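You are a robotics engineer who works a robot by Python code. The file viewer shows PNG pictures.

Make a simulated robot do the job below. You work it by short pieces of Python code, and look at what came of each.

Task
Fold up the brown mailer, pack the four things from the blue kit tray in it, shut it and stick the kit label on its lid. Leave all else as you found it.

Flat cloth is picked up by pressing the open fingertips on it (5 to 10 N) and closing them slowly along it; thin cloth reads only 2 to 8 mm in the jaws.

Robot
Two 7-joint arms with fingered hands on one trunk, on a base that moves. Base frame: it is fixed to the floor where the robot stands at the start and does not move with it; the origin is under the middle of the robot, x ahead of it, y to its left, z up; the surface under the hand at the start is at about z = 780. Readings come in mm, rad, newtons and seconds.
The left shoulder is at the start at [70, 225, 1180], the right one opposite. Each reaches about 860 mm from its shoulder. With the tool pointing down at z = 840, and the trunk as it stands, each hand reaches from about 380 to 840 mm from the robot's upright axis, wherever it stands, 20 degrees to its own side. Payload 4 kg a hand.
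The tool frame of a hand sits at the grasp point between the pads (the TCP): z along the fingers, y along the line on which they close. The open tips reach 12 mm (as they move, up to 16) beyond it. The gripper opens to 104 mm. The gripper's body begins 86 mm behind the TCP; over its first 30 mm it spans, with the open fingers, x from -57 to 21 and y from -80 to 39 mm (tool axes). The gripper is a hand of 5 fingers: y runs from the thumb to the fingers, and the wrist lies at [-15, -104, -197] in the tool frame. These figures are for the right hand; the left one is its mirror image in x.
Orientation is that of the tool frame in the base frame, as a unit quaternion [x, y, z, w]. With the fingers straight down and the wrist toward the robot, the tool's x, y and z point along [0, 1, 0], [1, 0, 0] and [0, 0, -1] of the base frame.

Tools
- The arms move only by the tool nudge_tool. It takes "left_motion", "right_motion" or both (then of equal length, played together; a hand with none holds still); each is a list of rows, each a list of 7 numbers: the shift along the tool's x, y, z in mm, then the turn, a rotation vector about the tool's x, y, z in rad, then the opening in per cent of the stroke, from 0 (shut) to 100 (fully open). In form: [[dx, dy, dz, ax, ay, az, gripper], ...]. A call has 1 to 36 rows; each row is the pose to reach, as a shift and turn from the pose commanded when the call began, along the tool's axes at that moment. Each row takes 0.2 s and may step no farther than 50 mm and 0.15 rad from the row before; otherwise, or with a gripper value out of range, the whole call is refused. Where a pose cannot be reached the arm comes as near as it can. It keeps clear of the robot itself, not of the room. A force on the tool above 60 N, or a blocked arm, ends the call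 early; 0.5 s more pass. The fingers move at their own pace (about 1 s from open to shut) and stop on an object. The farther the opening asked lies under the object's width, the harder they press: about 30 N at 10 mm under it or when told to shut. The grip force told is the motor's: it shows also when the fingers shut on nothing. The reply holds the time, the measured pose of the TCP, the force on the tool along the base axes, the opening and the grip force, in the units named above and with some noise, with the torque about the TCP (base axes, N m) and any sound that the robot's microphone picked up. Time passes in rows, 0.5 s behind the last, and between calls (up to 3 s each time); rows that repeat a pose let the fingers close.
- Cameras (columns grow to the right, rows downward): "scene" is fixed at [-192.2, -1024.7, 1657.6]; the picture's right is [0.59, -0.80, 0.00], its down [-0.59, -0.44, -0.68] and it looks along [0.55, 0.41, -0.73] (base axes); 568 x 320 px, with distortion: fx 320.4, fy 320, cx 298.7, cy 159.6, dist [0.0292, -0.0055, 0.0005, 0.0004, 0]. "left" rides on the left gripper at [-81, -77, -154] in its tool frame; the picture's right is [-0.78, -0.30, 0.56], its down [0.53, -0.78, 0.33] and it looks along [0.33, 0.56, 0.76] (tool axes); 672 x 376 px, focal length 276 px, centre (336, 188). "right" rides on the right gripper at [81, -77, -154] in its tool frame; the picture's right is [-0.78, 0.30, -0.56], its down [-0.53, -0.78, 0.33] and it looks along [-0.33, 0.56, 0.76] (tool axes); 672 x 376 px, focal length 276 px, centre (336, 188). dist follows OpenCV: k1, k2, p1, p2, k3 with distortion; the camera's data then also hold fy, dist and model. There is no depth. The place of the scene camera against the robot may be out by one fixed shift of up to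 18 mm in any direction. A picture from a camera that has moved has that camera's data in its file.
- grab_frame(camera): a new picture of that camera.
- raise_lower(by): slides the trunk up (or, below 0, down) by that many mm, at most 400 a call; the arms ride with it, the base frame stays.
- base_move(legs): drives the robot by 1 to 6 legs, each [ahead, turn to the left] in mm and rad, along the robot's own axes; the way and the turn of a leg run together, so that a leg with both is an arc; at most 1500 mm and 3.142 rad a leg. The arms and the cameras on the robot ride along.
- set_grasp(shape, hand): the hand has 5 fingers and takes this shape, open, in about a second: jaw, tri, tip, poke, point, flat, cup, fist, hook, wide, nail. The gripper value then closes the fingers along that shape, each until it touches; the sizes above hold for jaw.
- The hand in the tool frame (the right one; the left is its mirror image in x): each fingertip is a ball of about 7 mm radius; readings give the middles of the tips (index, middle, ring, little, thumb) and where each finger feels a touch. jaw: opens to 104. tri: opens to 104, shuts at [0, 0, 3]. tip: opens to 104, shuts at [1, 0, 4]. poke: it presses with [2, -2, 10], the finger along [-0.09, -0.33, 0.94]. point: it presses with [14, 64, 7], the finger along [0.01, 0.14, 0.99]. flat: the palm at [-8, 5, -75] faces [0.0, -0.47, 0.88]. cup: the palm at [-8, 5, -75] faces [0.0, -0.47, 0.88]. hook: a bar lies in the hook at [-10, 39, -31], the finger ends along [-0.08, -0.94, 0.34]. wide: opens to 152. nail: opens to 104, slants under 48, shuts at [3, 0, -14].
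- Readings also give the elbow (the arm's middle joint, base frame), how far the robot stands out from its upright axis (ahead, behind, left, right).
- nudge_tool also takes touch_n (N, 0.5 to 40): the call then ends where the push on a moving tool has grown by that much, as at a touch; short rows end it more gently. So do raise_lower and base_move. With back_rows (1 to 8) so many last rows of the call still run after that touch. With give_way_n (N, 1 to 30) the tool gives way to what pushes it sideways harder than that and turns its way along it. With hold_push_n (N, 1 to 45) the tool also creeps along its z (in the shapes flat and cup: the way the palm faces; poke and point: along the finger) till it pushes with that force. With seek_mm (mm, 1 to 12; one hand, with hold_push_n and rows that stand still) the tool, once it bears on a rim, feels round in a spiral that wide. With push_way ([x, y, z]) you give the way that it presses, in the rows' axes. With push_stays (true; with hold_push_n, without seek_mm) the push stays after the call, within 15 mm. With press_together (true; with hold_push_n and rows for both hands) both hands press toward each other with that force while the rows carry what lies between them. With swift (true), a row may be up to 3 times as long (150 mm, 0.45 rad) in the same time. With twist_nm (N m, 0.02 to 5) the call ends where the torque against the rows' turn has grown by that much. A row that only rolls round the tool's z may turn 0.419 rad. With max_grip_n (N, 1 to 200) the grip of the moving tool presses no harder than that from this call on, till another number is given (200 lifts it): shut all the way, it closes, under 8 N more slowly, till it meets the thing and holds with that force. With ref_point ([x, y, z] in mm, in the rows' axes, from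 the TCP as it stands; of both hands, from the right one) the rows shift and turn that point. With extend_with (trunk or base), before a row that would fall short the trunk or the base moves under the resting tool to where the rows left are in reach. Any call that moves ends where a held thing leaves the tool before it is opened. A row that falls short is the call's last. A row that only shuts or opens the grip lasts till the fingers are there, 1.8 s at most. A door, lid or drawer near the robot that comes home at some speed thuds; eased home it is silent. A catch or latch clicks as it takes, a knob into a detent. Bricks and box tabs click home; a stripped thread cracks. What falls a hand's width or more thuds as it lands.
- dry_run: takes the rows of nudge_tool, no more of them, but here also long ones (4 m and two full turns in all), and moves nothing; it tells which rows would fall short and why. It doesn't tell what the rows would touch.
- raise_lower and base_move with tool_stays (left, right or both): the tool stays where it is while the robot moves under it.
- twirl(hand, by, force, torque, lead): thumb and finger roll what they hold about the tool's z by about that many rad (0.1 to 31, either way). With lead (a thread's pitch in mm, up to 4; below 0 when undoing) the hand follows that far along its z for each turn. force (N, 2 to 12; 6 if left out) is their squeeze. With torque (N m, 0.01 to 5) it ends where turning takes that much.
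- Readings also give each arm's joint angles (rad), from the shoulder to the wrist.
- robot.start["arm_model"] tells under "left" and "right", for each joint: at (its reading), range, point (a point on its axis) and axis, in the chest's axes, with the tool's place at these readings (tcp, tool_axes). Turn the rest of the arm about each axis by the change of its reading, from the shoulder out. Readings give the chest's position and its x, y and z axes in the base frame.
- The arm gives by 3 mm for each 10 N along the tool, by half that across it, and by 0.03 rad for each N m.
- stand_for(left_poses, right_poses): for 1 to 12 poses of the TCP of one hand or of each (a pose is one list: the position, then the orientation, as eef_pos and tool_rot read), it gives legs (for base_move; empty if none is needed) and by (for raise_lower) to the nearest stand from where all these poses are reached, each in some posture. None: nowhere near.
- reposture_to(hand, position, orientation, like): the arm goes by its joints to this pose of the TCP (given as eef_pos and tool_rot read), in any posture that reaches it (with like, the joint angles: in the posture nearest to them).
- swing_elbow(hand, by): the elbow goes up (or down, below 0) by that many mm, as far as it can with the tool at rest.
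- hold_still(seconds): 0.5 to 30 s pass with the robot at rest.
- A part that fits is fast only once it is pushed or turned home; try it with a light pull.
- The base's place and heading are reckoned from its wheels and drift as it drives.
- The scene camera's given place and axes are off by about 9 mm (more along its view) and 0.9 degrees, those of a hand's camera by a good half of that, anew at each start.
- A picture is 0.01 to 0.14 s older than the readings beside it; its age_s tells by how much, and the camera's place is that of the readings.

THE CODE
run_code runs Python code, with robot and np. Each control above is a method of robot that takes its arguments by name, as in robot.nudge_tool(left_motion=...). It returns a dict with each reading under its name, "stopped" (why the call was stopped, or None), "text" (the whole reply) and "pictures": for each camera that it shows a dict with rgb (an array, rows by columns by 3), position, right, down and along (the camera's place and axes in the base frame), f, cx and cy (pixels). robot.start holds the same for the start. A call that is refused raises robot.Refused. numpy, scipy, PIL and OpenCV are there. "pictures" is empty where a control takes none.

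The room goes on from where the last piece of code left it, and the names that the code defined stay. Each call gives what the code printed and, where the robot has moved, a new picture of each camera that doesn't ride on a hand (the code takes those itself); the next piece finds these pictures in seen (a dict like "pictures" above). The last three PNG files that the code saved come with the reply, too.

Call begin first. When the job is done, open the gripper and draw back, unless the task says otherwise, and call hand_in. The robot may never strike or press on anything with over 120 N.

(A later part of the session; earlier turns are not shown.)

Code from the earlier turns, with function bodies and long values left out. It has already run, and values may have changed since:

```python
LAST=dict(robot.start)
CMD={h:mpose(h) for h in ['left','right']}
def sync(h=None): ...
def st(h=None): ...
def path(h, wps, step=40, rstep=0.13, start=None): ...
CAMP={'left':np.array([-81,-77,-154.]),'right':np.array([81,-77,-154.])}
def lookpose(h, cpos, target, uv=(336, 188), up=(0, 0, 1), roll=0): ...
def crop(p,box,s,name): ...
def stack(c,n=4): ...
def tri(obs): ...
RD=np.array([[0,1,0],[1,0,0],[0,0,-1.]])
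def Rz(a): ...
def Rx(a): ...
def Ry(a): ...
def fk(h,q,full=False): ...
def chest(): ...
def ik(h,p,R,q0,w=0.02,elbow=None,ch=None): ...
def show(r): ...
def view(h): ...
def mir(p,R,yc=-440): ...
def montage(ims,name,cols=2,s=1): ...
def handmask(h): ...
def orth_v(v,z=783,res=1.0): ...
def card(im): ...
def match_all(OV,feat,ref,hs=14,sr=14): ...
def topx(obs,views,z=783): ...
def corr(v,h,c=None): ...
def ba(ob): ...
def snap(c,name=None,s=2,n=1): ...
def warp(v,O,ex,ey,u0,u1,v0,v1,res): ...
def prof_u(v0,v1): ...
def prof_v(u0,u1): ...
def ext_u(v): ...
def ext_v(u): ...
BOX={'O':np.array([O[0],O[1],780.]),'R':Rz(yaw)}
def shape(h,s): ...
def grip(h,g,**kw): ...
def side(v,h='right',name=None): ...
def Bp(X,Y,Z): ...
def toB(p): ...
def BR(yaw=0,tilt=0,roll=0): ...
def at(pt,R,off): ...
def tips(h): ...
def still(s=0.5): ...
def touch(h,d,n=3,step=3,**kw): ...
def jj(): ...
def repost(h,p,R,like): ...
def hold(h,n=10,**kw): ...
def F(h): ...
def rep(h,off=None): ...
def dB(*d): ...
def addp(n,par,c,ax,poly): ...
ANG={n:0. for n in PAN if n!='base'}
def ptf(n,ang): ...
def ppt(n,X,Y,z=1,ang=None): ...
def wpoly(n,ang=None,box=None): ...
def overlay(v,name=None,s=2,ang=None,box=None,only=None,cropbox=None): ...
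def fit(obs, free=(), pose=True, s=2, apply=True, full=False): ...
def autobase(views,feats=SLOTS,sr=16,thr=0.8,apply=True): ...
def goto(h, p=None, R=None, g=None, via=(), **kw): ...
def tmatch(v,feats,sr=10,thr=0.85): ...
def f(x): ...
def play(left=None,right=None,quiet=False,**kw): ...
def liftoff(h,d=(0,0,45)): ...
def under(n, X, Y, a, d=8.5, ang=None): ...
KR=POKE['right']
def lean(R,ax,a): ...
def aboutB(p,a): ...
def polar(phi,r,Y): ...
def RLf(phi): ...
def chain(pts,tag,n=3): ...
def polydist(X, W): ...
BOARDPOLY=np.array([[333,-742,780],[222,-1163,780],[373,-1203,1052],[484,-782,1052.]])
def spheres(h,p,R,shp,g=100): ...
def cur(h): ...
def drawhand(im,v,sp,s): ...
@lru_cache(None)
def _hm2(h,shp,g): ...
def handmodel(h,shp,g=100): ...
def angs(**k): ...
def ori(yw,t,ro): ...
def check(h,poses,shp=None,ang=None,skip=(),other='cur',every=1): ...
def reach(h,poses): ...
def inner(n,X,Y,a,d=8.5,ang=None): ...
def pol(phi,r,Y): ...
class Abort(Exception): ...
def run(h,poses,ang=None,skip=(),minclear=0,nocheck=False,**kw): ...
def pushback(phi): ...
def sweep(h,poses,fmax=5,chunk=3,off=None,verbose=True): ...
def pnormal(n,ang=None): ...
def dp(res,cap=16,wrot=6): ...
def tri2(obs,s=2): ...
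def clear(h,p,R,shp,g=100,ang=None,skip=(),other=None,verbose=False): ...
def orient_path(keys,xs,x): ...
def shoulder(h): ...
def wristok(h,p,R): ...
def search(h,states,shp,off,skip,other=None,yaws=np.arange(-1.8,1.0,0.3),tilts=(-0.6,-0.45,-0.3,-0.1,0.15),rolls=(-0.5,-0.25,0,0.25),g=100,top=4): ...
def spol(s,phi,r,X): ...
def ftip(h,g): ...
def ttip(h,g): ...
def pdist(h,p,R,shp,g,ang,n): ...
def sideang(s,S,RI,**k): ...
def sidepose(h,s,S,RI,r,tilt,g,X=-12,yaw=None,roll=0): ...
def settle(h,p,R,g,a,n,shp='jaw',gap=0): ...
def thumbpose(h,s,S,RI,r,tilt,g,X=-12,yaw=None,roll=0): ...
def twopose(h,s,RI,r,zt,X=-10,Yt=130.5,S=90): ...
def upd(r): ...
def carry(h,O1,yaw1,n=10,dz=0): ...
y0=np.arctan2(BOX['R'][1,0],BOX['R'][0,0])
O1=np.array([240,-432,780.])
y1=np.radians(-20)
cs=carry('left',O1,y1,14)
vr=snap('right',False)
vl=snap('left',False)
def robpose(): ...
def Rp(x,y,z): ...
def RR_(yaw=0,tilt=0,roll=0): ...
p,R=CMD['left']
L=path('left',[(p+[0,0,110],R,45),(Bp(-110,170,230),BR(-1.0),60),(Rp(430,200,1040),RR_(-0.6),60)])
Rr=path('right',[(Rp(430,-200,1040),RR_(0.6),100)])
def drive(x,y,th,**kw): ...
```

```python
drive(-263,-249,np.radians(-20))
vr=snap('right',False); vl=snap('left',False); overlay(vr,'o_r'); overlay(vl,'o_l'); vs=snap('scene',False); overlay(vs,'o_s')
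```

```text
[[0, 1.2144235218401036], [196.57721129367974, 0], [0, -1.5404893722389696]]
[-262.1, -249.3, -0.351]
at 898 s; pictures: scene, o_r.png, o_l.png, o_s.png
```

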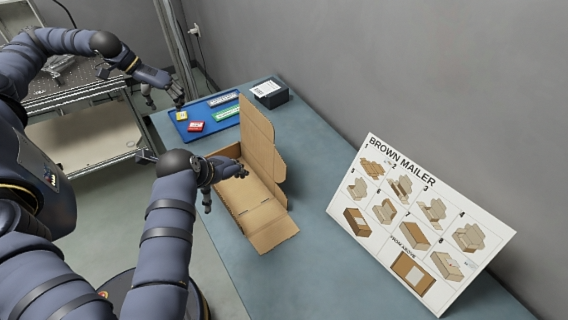

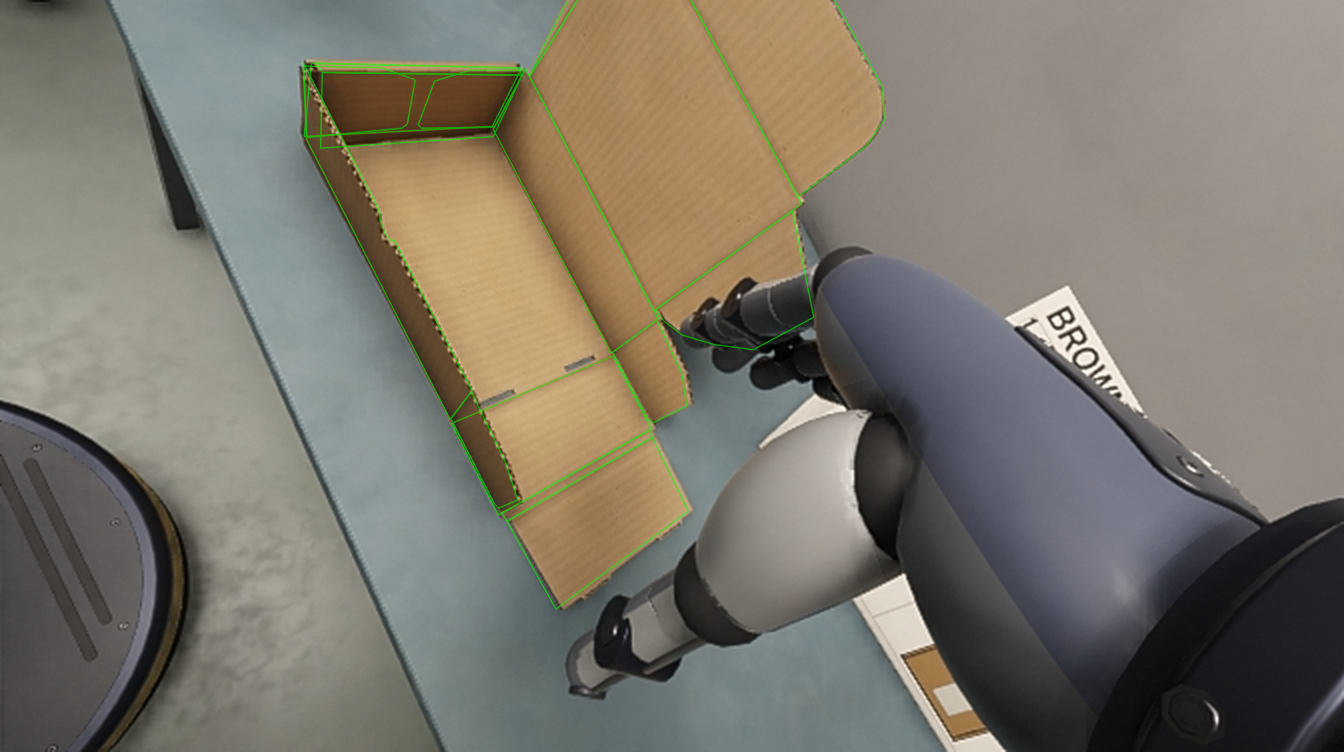

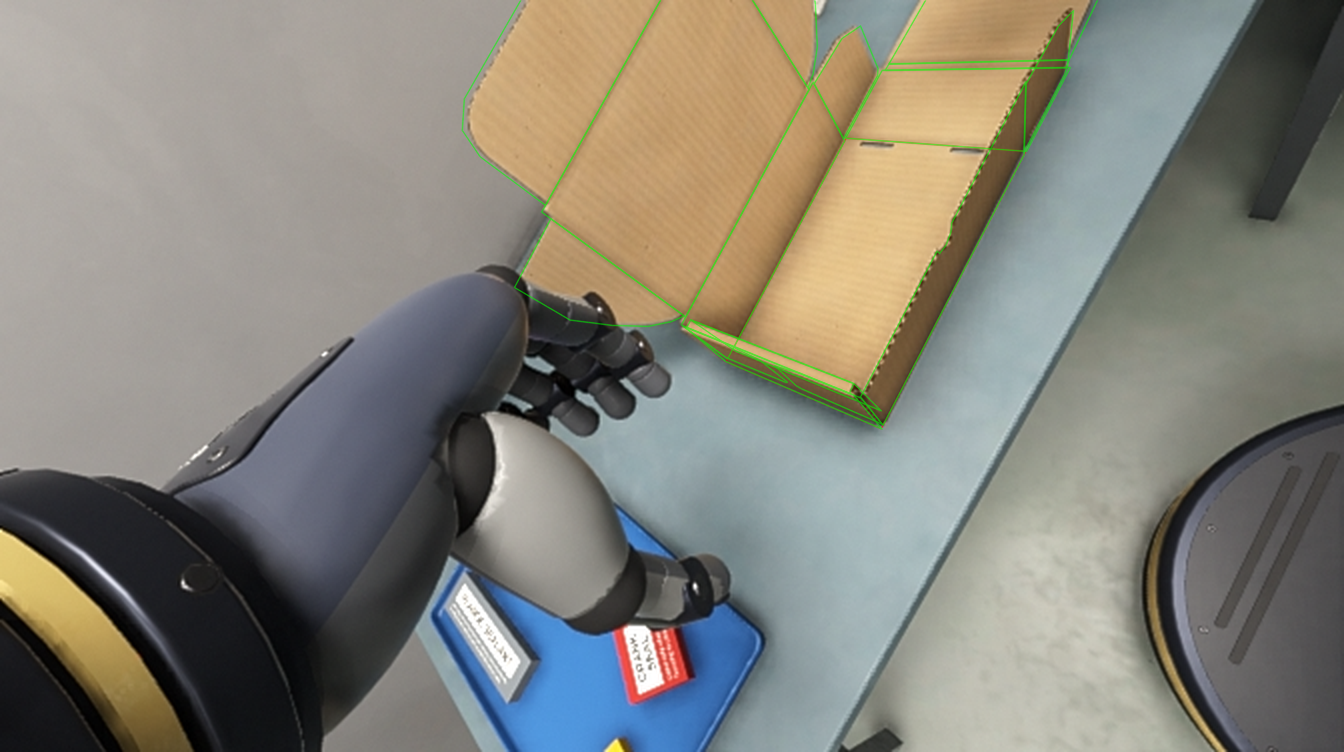

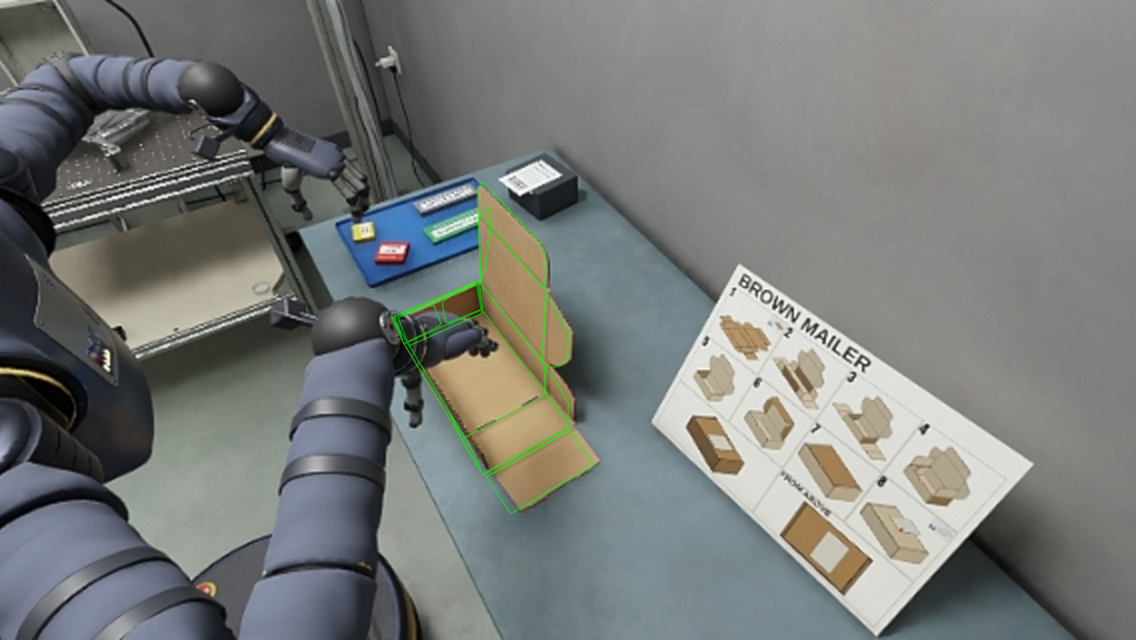

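```python
fit([(vr,'base',-41,-114.5,498,398),(vr,'base',41,-114.5,580,364),(vl,'base',-41,-114.5,966,150),(vl,'base',41,-114.5,877,145),(vl,'base',-77.5,120.5,882,427),(vr,'Ir',72,-275.5,692,510),(vr,'Ir',-72,-275.5,561,608)])
crop(vr,(140,20,280,90),8,'c.png')
pl,Rl=Bp(-12,32,16),BR(-1.57)
print(clear('left',pl,Rl,'jaw',100,verbose=True,skip=[('tip','base'),('ttip','base'),('tip','table'),('ttip','table')]))
oth=spheres('left',pl,Rl,'jaw',100)
es=[0,20,45,70,95,120,138]
states=[(under('BEr',108,-178,e),angs(BEr=e)) for e in es]
res=search('right',states,'poke',KR,[('tip','BEr'),('outer','BEr')],other=oth,yaws=np.arange(0.6,2.3,0.3),tilts=(-0.8,-0.65,-0.5,-0.3),rolls=(-0.5,-0.25,0,0.25,0.5))
print(dp(res))
for e,(c,a) in zip(es,states):
    R=orient_path([(1.5,-0.65,0.35),(1.5,-0.67,-0.3)],[0,138],e); print(e,clear('right',at(c,R,KR),R,'poke',100,ang=a,other=oth,skip=[('tip','BEr'),('outer','BEr')],verbose=True)[:3])
```

```text
d [ 1.36 -2.16  0.9  -0.   -0.    0.  ] yaw -19.5 {} res [-0.4   0.04  0.29 -0.47  1.85  0.63 -0.49 -0.16 -0.5  -0.95 -0.16 -0.51  0.43 -0.21]
[('Il', 9, 'ttip'), ('base', 16, 'fing'), ('FEl', 18, 'thumb'), ('table', 18, 'fing'), ('tray', 193, 'wrist'), ('disp', 312, 'wrist')]
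(0.6, -0.8, 0.5) [-2, 11, 24, 25, 25, 23, 11]
(0.6, -0.65, 0.25) [-3, 5, 11, 21, 21, 21, -1]
(0.9, -0.8, 0.25) [-4, 7, 21, 22, 23, 21, 0]
(0.6, -0.5, 0) [-3, -4, -5, -5, -4, -3, -2]
([(0.6, -0.65, 0.5), (0.9, -0.5, 0.5), (0.9, -0.65, 0.25), (0.9, -0.8, 0.25), (0.9, -0.8, 0.25), (1.2, -0.8, 0), (1.5, -0.8, -0.25)], [8, 23, 21, 22, 23, 20, 16])
0 [('BEr', 22, 'index'), ('Sr', 23, 'tip'), ('table', 24, 'tip')]
20 [('BEr', 21, 'index'), ('Sr', 23, 'tip'), ('Dr', 23, 'mid')]
45 [('Dr', 17, 'ring'), ('BEr', 19, 'index'), ('Sr', 24, 'tip')]
70 [('Dr', 15, 'little'), ('BEr', 19, 'index'), ('Sr', 25, 'tip')]
95 [('BEr', 3, 'mid'), ('Dr', 20, 'little'), ('Sr', 25, 'tip')]
120 [('BEr', 6, 'mid'), ('Dr', 24, 'little'), ('base', 25, 'tip')]
138 [('BEr', 8, 'ring'), ('L', 20, 'little'), ('Dr', 20, 'little')]
at 898 s; pictures: c.png
```

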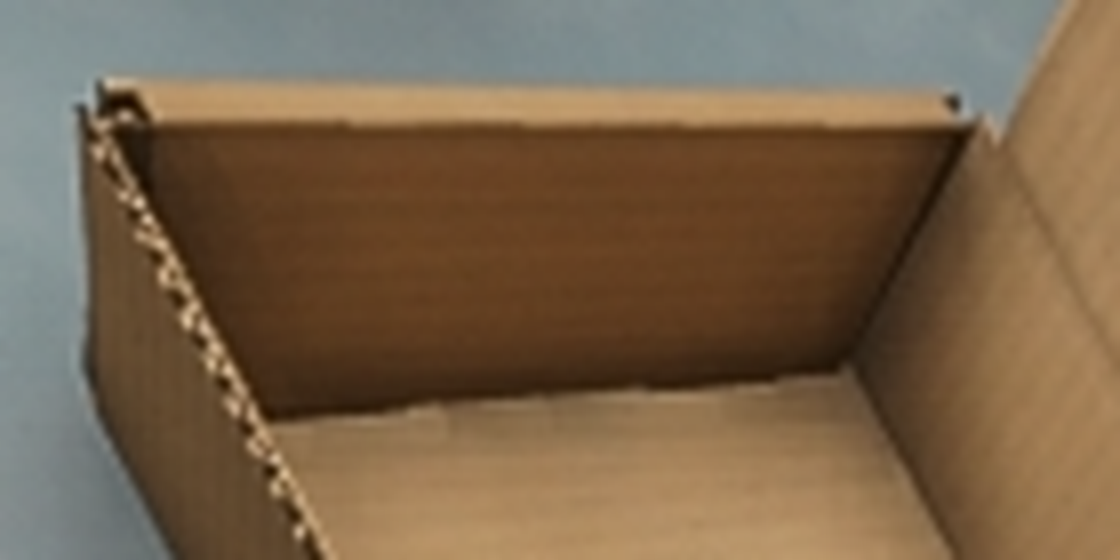

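```python
L=path('left',[(Bp(-20,40,170),Rl,100),(Bp(-12,28,110),Rl,100),(Bp(-12,28,20),Rl,100)])
print(check('left',L)); run('left',L,minclear=4); hold('left',14); st('left'); print(tips('left'))
shape('right','poke')
def bear(e): R=orient_path([(1.5,-0.65,0.35),(1.5,-0.67,-0.3)],[0,138],e); return at(under('BEr',108,-178,e),R,KR),R,100
p,R,_=bear(0)
app=path('right',[(Bp(-20,-300,200),BR(1.2,-0.4,0.2),100),(p+dB(25,-60,60),R,100),(p+dB(22,-45,2),R,100),(p+dB(12,0,0),R,100)],step=35)
print(check('right',app),reach('right',app),min(wristok('right',q[0],q[1]) for q in app))
run('right',app,minclear=6); rep('right',KR); jj()
vr=snap('right',False); overlay(vr,'o_r'); vl=snap('left',False); overlay(vl,'o_l')
```

```text
(6, 12, ('base', 6, 'tip'))
left p [ 240.5 -404.5  792.5] err [0. 0. 0.] rerr 0.000 F [1.6, 2.8, 13.0] op 98.0 gf 0.1
[[-16.01 -30.72  10.79]
 [  1.08 -31.02  11.58]
 [ 17.86 -30.81  13.16]
 [ 32.54 -28.6   33.57]
 [-10.64  87.41   9.51]]
(12, 16, ('BEr', 12, 'tip')) right hand would fall short: row 11, 12, 13, 14, 15, 16, 17 (row 11: the arm is stretched; short by 14.0 mm and 0.035 rad; no clear posture reaches the last pose from here; it does with the base 100.0 mm ahead and 0.0 to the left and the trunk moved by -150.0; -123.44104816224251
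Traceback (most recent call last):
  File "code131", line 8, in <module>
    run('right',app,minclear=6); rep('right',KR); jj()
    ~~~^^^^^^^^^^^^^^^^^^^^^^^^
  File "code71", line 8, in run
    if 'every row is in reach' not in t: raise Abort(t)
                                         ^^^^^^^^^^^^^^
Abort: right hand would fall short: row 11, 12, 13, 14, 15, 16, 17 (row 11: the arm is stretched; short by 14.0 mm and 0.035 rad; no clear posture reaches the last pose from here; it does with the base 100.0 mm ahead and 0.0 to the left and the trunk moved by -150.0;
at 904 s; pictures: scene
```

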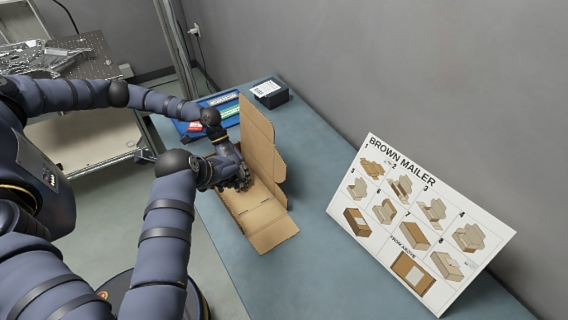

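```python
print(LAST['chest position'],[round(wristok('right',*bear(e)[:2])) for e in es])
oth=cur('left')
states=[(under('BEr',108,-178,e),angs(BEr=e)) for e in es]
res=search('right',states,'poke',KR,[('tip','BEr'),('outer','BEr')],other=oth,yaws=np.arange(0.3,1.9,0.2),tilts=(-0.9,-0.8,-0.65,-0.5,-0.35),rolls=(-0.25,0,0.25,0.4,0.55,0.7))
keys,cl=dp(res,cap=18); print(keys,cl,[round(wristok('right',at(c,BR(*k),KR),BR(*k))) for k,(c,a) in zip(keys,states)])
```

```text
[-265.7, -249.3, 1202.3] [-94, -58, -13, 28, 59, 78, 85]
(0.3, -0.65, 0.7) [10, 9, 24, 25, 25, 18, 11]
(0.5, -0.8, 0.7) [6, 7, 8, 9, 10, 9, 7]
(0.3, -0.65, 0.55) [7, 9, 11, 25, 25, 10, 5]
(0.5, -0.65, 0.4) [6, 8, 12, 23, 23, 22, -1]
[(0.5, -0.65, 0.7), (0.7, -0.5, 0.7), (0.7, -0.65, 0.7), (0.7, -0.8, 0.55), (0.7, -0.8, 0.55), (0.9, -0.9, 0.25), (1.1, -0.9, 0)] [9, 23, 24, 23, 23, 21, 16] [15, 4, 18, 54, 65, 77, 79]
at 904 s; pictures: none, as the robot has not moved
```

```python
r=upd(robot.raise_lower(by=-70,tool_stays='both')); show(r); sync(); st(); print(LAST['chest position'])
keys=[(0.55,-0.6,0.7),(0.7,-0.55,0.7),(0.7,-0.65,0.68),(0.72,-0.78,0.55),(0.78,-0.82,0.48),(0.92,-0.88,0.25),(1.12,-0.9,0)]
def bear(e): R=orient_path(keys,es,e); return at(under('BEr',108,-178,e),R,KR),R,100
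for e in range(0,139,12):
    p,R,_=bear(e); print(e,round(wristok('right',p,R)),clear('right',p,R,'poke',100,ang=angs(BEr=e),other=oth,skip=[('tip','BEr'),('outer','BEr')],verbose=True)[:3])
p,R,_=bear(0)
app=path('right',[(Bp(-20,-300,200),BR(0.6,-0.4,0.4),100),(p+dB(10,-70,50),R,100),(p+dB(14,-45,2),R,100),(p+dB(9,0,0),R,100)],step=35)
print(check('right',app),reach('right',app),min(wristok('right',q[0],q[1]) for q in app))
```

```text
left p [ 240.8 -403.3  792.2] err [0. 0. 0.] rerr 0.000 F [1.0, 4.8, 13.1] op 95.9 gf 0.1
right p [  68.2 -582.6 1040.4] err [0. 0. 0.] rerr 0.000 F [-0.1, 0.2, 0.2] op 0.0 gf 0.1
[-266.3, -248.2, 1136.0]
0 41 [('BEr', 9, 'thumb'), ('Sr', 23, 'tip'), ('table', 24, 'tip')]
12 35 [('BEr', 10, 'thumb'), ('Sr', 22, 'tip'), ('table', 24, 'tip')]
24 36 [('Sr', 23, 'tip'), ('table', 25, 'tip'), ('BEr', 27, 'index')]
36 47 [('Sr', 23, 'tip'), ('table', 25, 'tip'), ('BEr', 27, 'index')]
48 60 [('Sr', 24, 'tip'), ('table', 26, 'tip'), ('BEr', 27, 'index')]
60 77 [('Sr', 24, 'tip'), ('BEr', 26, 'index'), ('table', 26, 'tip')]
72 90 [('Sr', 25, 'tip'), ('BEr', 25, 'index'), ('table', 27, 'wrist')]
84 97 [('Sr', 25, 'tip'), ('BEr', 25, 'index'), ('table', 26, 'wrist')]
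96 101 [('BEr', 25, 'index'), ('table', 25, 'wrist'), ('base', 25, 'tip')]
108 109 [('BEr', 24, 'index'), ('base', 25, 'tip'), ('Sr', 26, 'thumb')]
120 114 [('Dr', 23, 'little'), ('B', 24, 'ring'), ('BEr', 24, 'index')]
132 115 [('Dr', 17, 'little'), ('B', 21, 'little'), ('L', 22, 'ring')]
(7, 13, ('BEr', 7, 'thumb')) every row is in reach 15.545424388483752
at 907 s; pictures: scene
```

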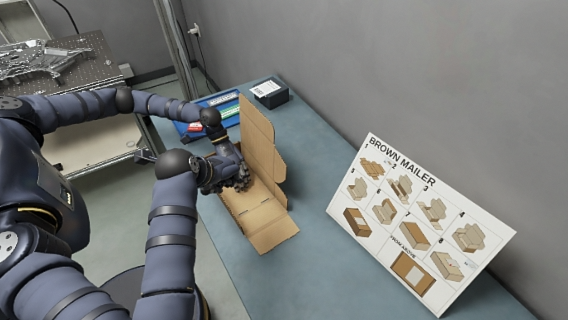

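```python
run('right',app,minclear=6); rep('right',KR); jj()
vr=snap('right',False); overlay(vr,'o_r')
sweep('right',[bear(e) for e in range(0,61,10)],fmax=4,chunk=3,off=KR); jj()
vl=snap('left',False); overlay(vl,'o_l',ang=angs(BEr=60)); vr=snap('right',False); overlay(vr,'o_r2',ang=angs(BEr=60))
```

```text
right pt [  96.48 -178.67   30.44] F [-0.16 -0.16  0.8 ] touch None
left [1.091, 0.511, -1.3, 1.475, 1.602, -1.03, -0.777] elbow [176.8, -17.4, 999.8]
right [0.763, 0.623, -0.789, 0.925, 2.443, -0.977, -1.138] elbow [-144.5, -719.9, 943.4]
[[0.8, -0.1, -0.0], [0.5, -0.9, 0.1], [0.7, -0.7, -0.1]]
right pt [  31.85 -156.41   32.89] F [ 0.7  -0.68 -0.13] touch [[5.3, 2.3, 11.3], None, None, None, None]
left [1.093, 0.51, -1.302, 1.475, 1.6, -1.03, -0.775] elbow [176.8, -17.4, 999.8]
right [0.552, 0.695, -0.661, 1.218, 2.435, -0.958, -1.258] elbow [-204.1, -726.1, 921.3]
at 917 s; pictures: scene, o_r.png, o_l.png, o_r2.png
```

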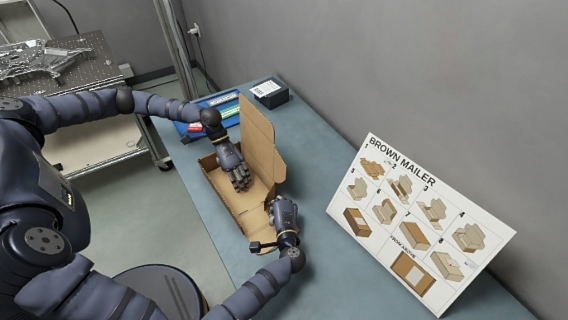

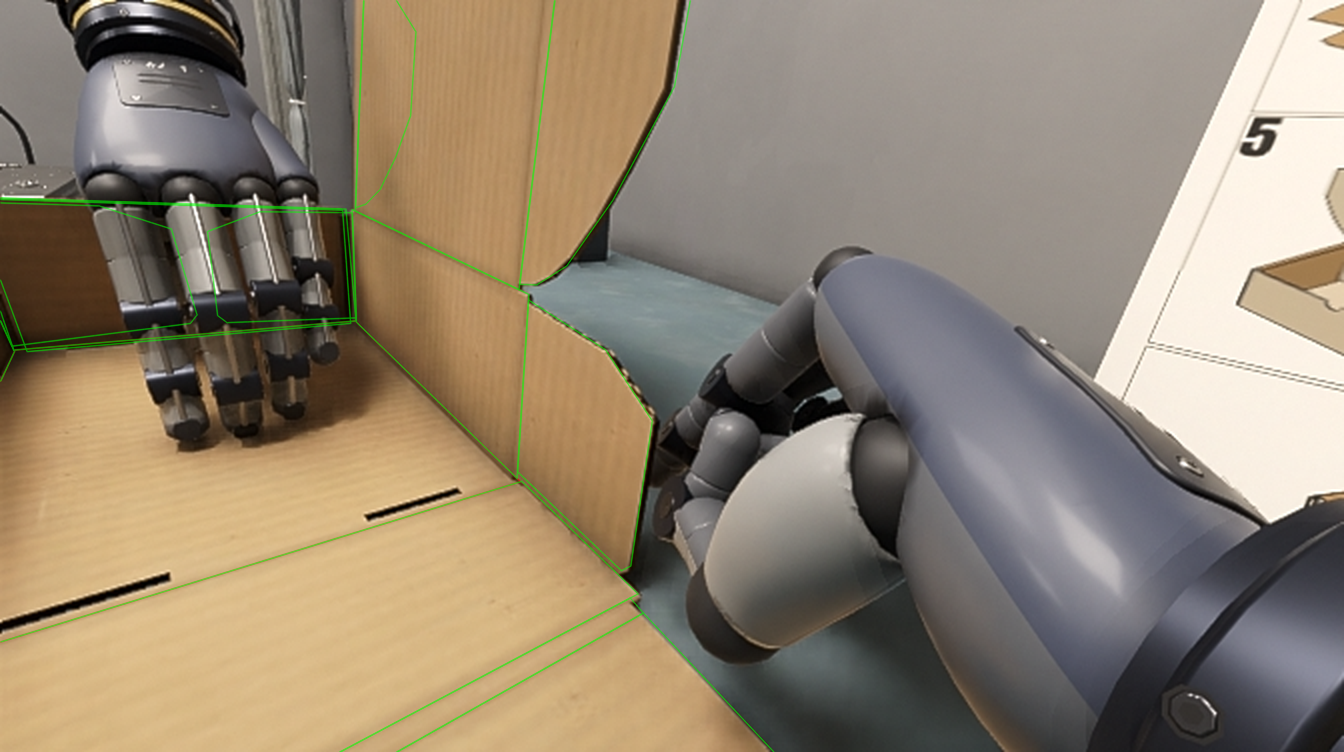

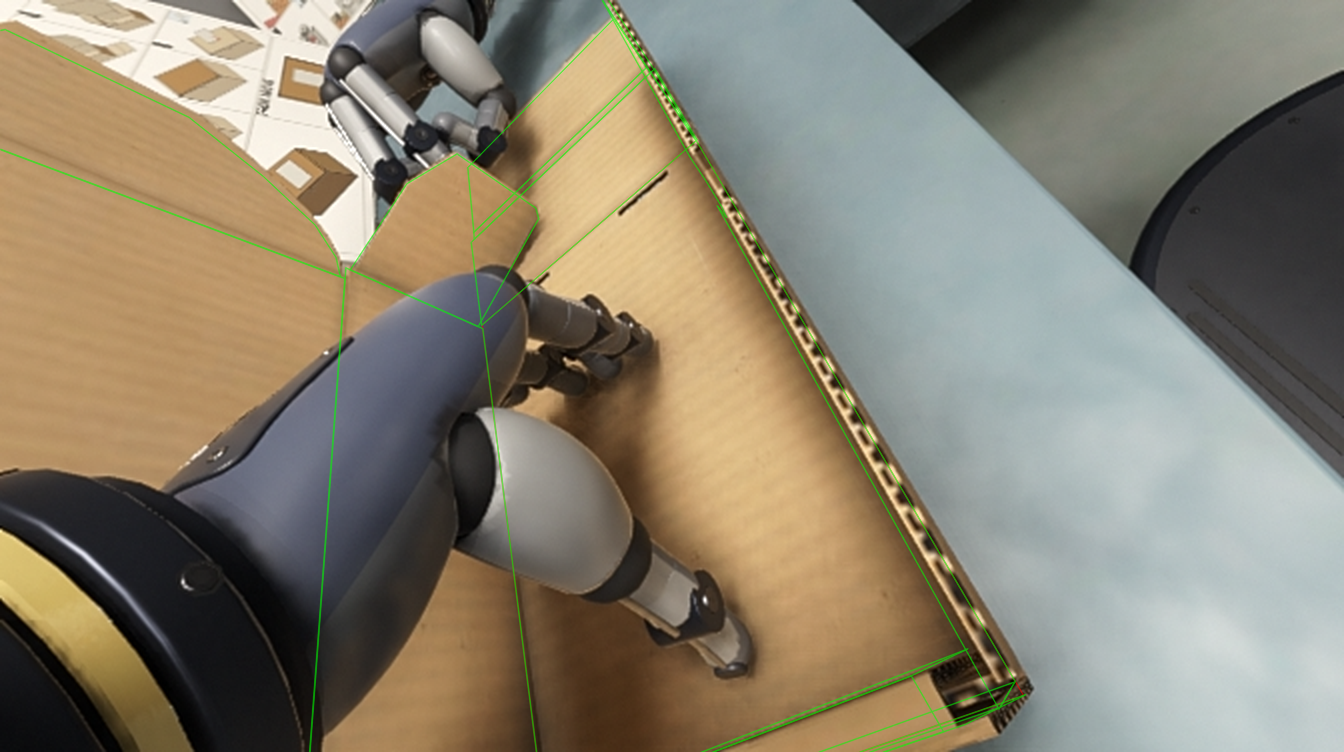

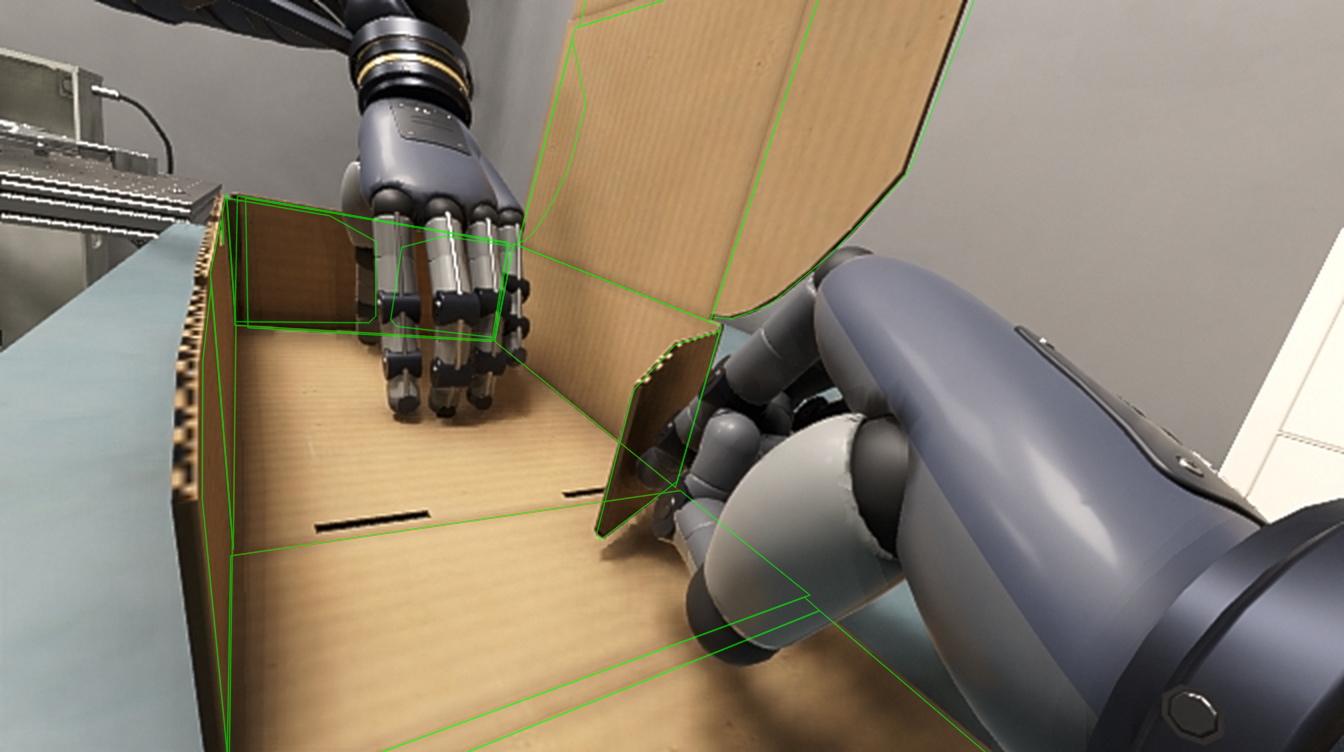

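```python
print(set(map(str,handmodel('right','poke',100)[1])))
arc=[bear(e) for e in range(70,141,10)]
for (p,R,_),e in zip(arc,range(70,141,10)): print(e,[x for x in clear('right',p,R,'poke',100,ang=angs(BEr=e),other=oth,skip=[('tip','BEr'),('outer','BEr')],verbose=True)][:4])
sweep('right',arc,fmax=4.5,chunk=3,off=KR)
vl=snap('left',False); overlay(vl,'o_l',ang=angs(BEr=140))
back=[bear(e) for e in range(130,69,-10)]; sweep('right',back,fmax=4.5,chunk=7,off=KR)
vl=snap('left',False); vr=snap('right',False); overlay(vr,'o_r',ang=angs(BEr=88));  overlay(vl,'o_l2',ang=angs(BEr=88))
```

```text
{'mid', 'cuff', 'tip', 'index', 'ring', 'thumb', 'wrist', 'cam', 'little', 'palm'}
70 [('Sr', 25, 'tip'), ('BEr', 25, 'index'), ('table', 27, 'wrist'), ('Ir', 28, 'thumb')]
80 [('Sr', 25, 'tip'), ('BEr', 25, 'index'), ('table', 26, 'wrist'), ('Rr', 27, 'thumb')]
90 [('BEr', 25, 'index'), ('Sr', 25, 'tip'), ('table', 25, 'wrist'), ('base', 26, 'tip')]
100 [('BEr', 25, 'index'), ('base', 25, 'tip'), ('Sr', 26, 'tip'), ('table', 26, 'wrist')]
110 [('BEr', 24, 'index'), ('base', 25, 'tip'), ('Sr', 26, 'thumb'), ('table', 26, 'wrist')]
120 [('Dr', 23, 'little'), ('B', 24, 'ring'), ('BEr', 24, 'index'), ('base', 25, 'tip')]
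130 [('Dr', 18, 'little'), ('B', 22, 'little'), ('L', 23, 'ring'), ('Sr', 25, 'thumb')]
140 [('Dr', 14, 'little'), ('B', 16, 'little'), ('L', 18, 'little'), ('FEr', 20, 'cam')]
[[-0.1, -0.4, 0.1], [-0.3, -0.7, -0.1], [-2.0, -2.3, 0.0]]
right pt [ 35.9  -77.91  35.51] F [-1.98 -2.32  0.03] touch [[-3.3, 0.1, 8.7], None, None, None, None]
[[-0.2, 0.1, -0.2]]
right pt [  26.93 -147.57   35.21] F [-0.21  0.12 -0.2 ] touch None
at 924 s; pictures: scene, o_l.png, o_r.png, o_l2.png
```

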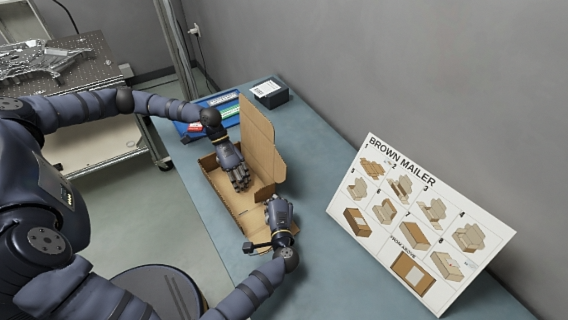

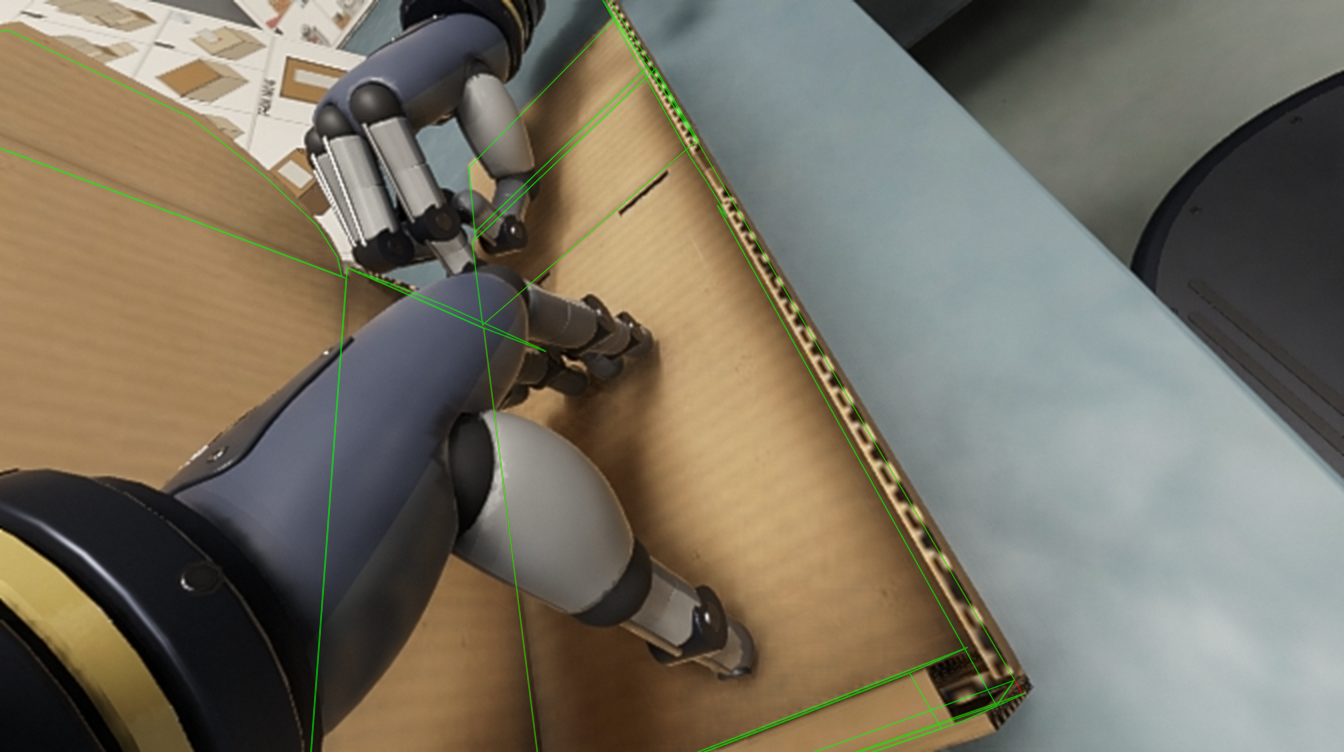

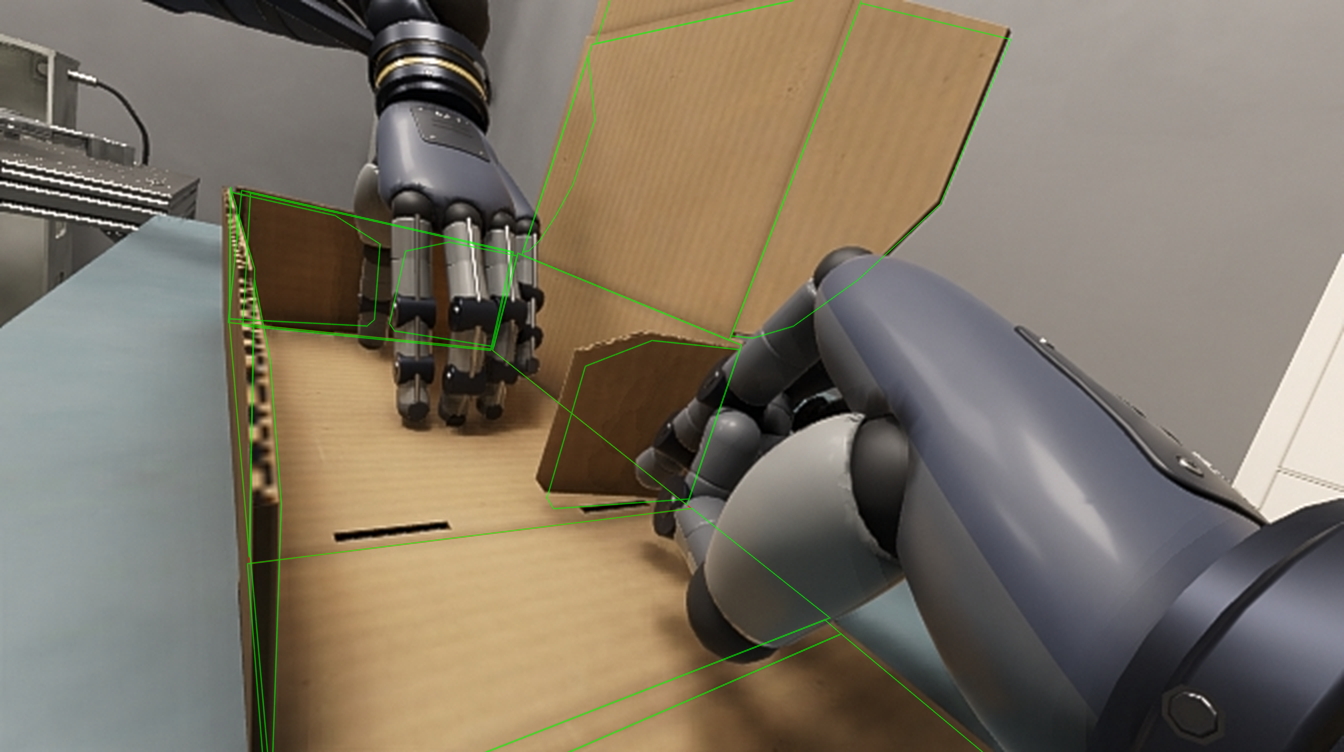

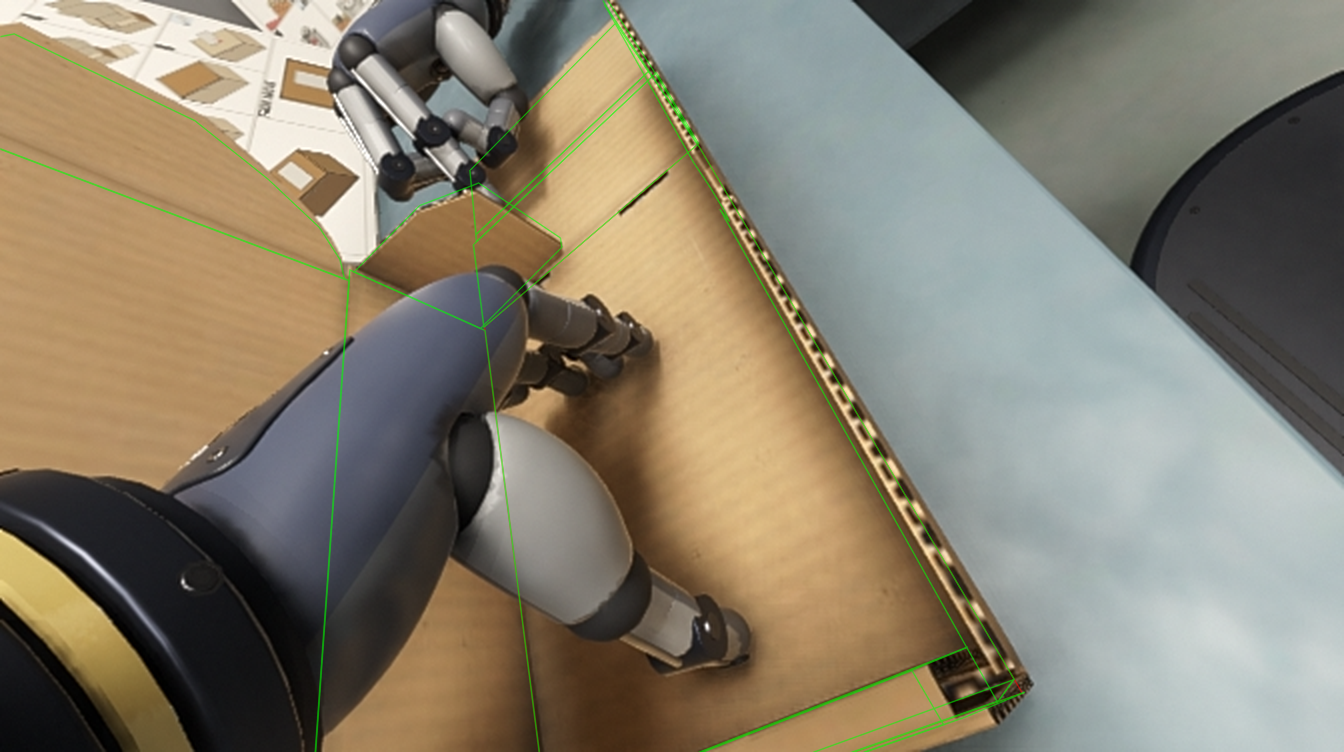

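```python
fit([(vr,'BEr',134,-191,575,349),(vr,'BEr',85,-191,537,479),(vl,'BEr',134,-191,476,183),(vl,'BEr',85,-191,562,243)],free=('BEr','B'),pose=False)
ANG['F']=87
oth=cur('left'); es=[0,20,45,70,95,120,138]
states=[(under('FEr',-112,-178,e),angs(FEr=e)) for e in es]
res=search('right',states,'poke',KR,[('tip','FEr'),('outer','FEr')],other=oth,yaws=np.arange(0.2,1.9,0.2),tilts=(-0.9,-0.75,-0.6,-0.45,-0.3),rolls=(-0.5,-0.25,0,0.25,0.5))
keys,cl=dp(res,cap=18); print(keys,cl,[round(wristok('right',at(c,BR(*k),KR),BR(*k))) for k,(c,a) in zip(keys,states)])
```

```text
d [-0.  0. -0.  0. -0. -0.] yaw -19.5 {'BEr': np.float64(94.0), 'B': np.float64(85.6)} res [ 2.08  2.74  1.16  1.73 -0.99  4.82 -1.3   1.32]
(1.2, -0.9, 0) [6, 10, 24, 24, 18, 15, 16]
(1.6, -0.9, -0.25) [6, 13, 24, 25, 18, 15, 16]
(1.0, -0.9, 0.25) [6, 9, 15, 24, 18, 11, 11]
(0.8, -0.9, 0.25) [7, 14, 24, 24, 18, 16, 5]
[(1.6, -0.75, -0.5), (1.6, -0.75, -0.5), (1.6, -0.75, -0.5), (1.6, -0.75, -0.5), (1.6, -0.75, -0.5), (1.4, -0.9, -0.25), (1.2, -0.9, 0)] [18, 22, 25, 23, 18, 20, 16] [187, 178, 165, 158, 159, 150, 156]
at 924 s; pictures: none, as the robot has not moved
```

```python
keys=[(1.5,-0.78,-0.42)]*4+[(1.5,-0.8,-0.38),(1.4,-0.88,-0.22),(1.25,-0.9,-0.05)]
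def fear(e): R=orient_path(keys,es,e); return at(under('FEr',-112,-178,e),R,KR),R,100
for e in range(0,141,20):
    p,R,_=fear(e); print(e,round(wristok('right',p,R)),clear('right',p,R,'poke',100,ang=angs(FEr=e),other=oth,skip=[('tip','FEr'),('outer','FEr')],verbose=True)[:3])
p,R,_=fear(0); p0,R0=CMD['right']
app=path('right',[(p0+dB(0,-90,15),R0,100),(Bp(-50,-275,60),BR(1.2,-0.8,0),100),(p+dB(-20,-60,5),R,100),(p+dB(-10,0,0),R,100)],step=30)
print(check('right',app),reach('right',app+[fear(e) for e in range(0,141,10)]))
run('right',app,minclear=6); rep('right',KR); jj()
vr=snap('right',False); overlay(vr,'o_r')
```

```text
0 184 [('FEr', 18, 'ring'), ('Sr', 27, 'tip'), ('table', 28, 'tip')]
20 182 [('FEr', 22, 'ring'), ('Sr', 27, 'tip'), ('table', 29, 'tip')]
40 171 [('FEr', 25, 'index'), ('Sr', 28, 'tip'), ('table', 30, 'tip')]
60 163 [('FEr', 23, 'index'), ('Sr', 28, 'tip'), ('table', 30, 'tip')]
80 158 [('FEr', 21, 'index'), ('BEr', 28, 'tip'), ('Sr', 29, 'tip')]
100 153 [('BEr', 17, 'tip'), ('FEr', 20, 'index'), ('base', 29, 'tip')]
120 148 [('BEr', 19, 'ring'), ('FEr', 20, 'index'), ('Sr', 28, 'thumb')]
140 157 [('F', 15, 'thumb'), ('FEr', 20, 'index'), ('BEr', 20, 'little')]
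(10, 13, ('FEr', 10, 'tip')) every row is in reach
right pt [ -94.78 -178.2    34.82] F [-0.98  0.08  0.6 ] touch None
left [1.094, 0.51, -1.302, 1.475, 1.599, -1.033, -0.773] elbow [177.5, -17.2, 1003.2]
right [-0.075, 0.881, -0.248, 1.826, 2.346, -0.815, -1.902] elbow [-360.8, -719.9, 915.1]
at 930 s; pictures: scene, o_r.png
```

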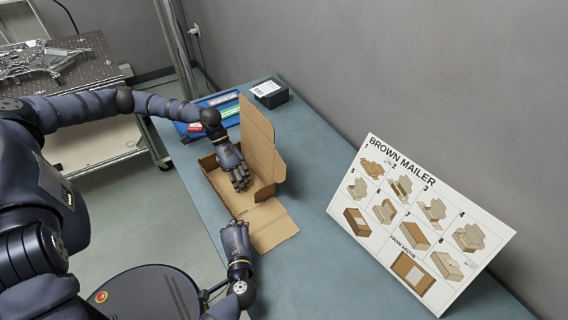

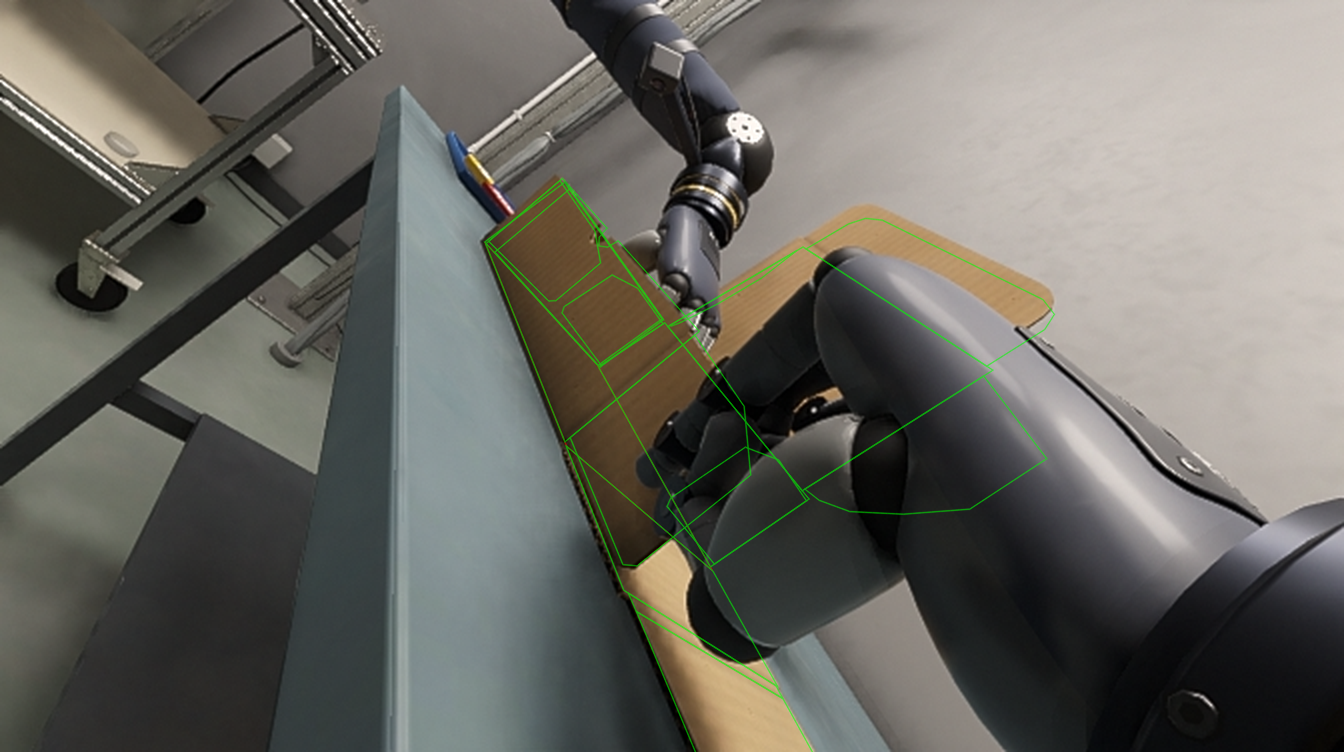

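```python
arc=[fear(e) for e in list(range(0,131,10))+[138]]
print([round(float(q[0][2]+(q[1]@CAMP['right'])[2]-780)) for q in arc])
sweep('right',arc,fmax=4.5,chunk=3,off=KR)
vl=snap('left',False); overlay(vl,'o_l',ang=angs(FEr=138))
back=[fear(e) for e in range(130,69,-10)]; sweep('right',back,fmax=4.5,chunk=7,off=KR)
vl=snap('left',False); vr=snap('right',False); overlay(vr,'o_r',ang=angs(FEr=92));  overlay(vl,'o_l2',ang=angs(FEr=92))
```

```text
[61, 61, 62, 62, 63, 63, 63, 64, 64, 65, 66, 67, 66, 71, 73]
[[-1.2, 0.2, -0.0], [-0.5, -0.1, 0.1], [-0.0, -0.7, -0.0], [0.3, -0.3, -0.0], [0.9, -0.6, 0.1]]
right pt [-29.81 -79.72  37.25] F [ 0.88 -0.58  0.08] touch [[9.4, -4.3, 1.3], None, None, None, None]
[[-0.5, -0.1, 0.3]]
right pt [ -24.22 -146.98   38.53] F [-0.47 -0.14  0.27] touch None
at 944 s; pictures: scene, o_l.png, o_r.png, o_l2.png
```

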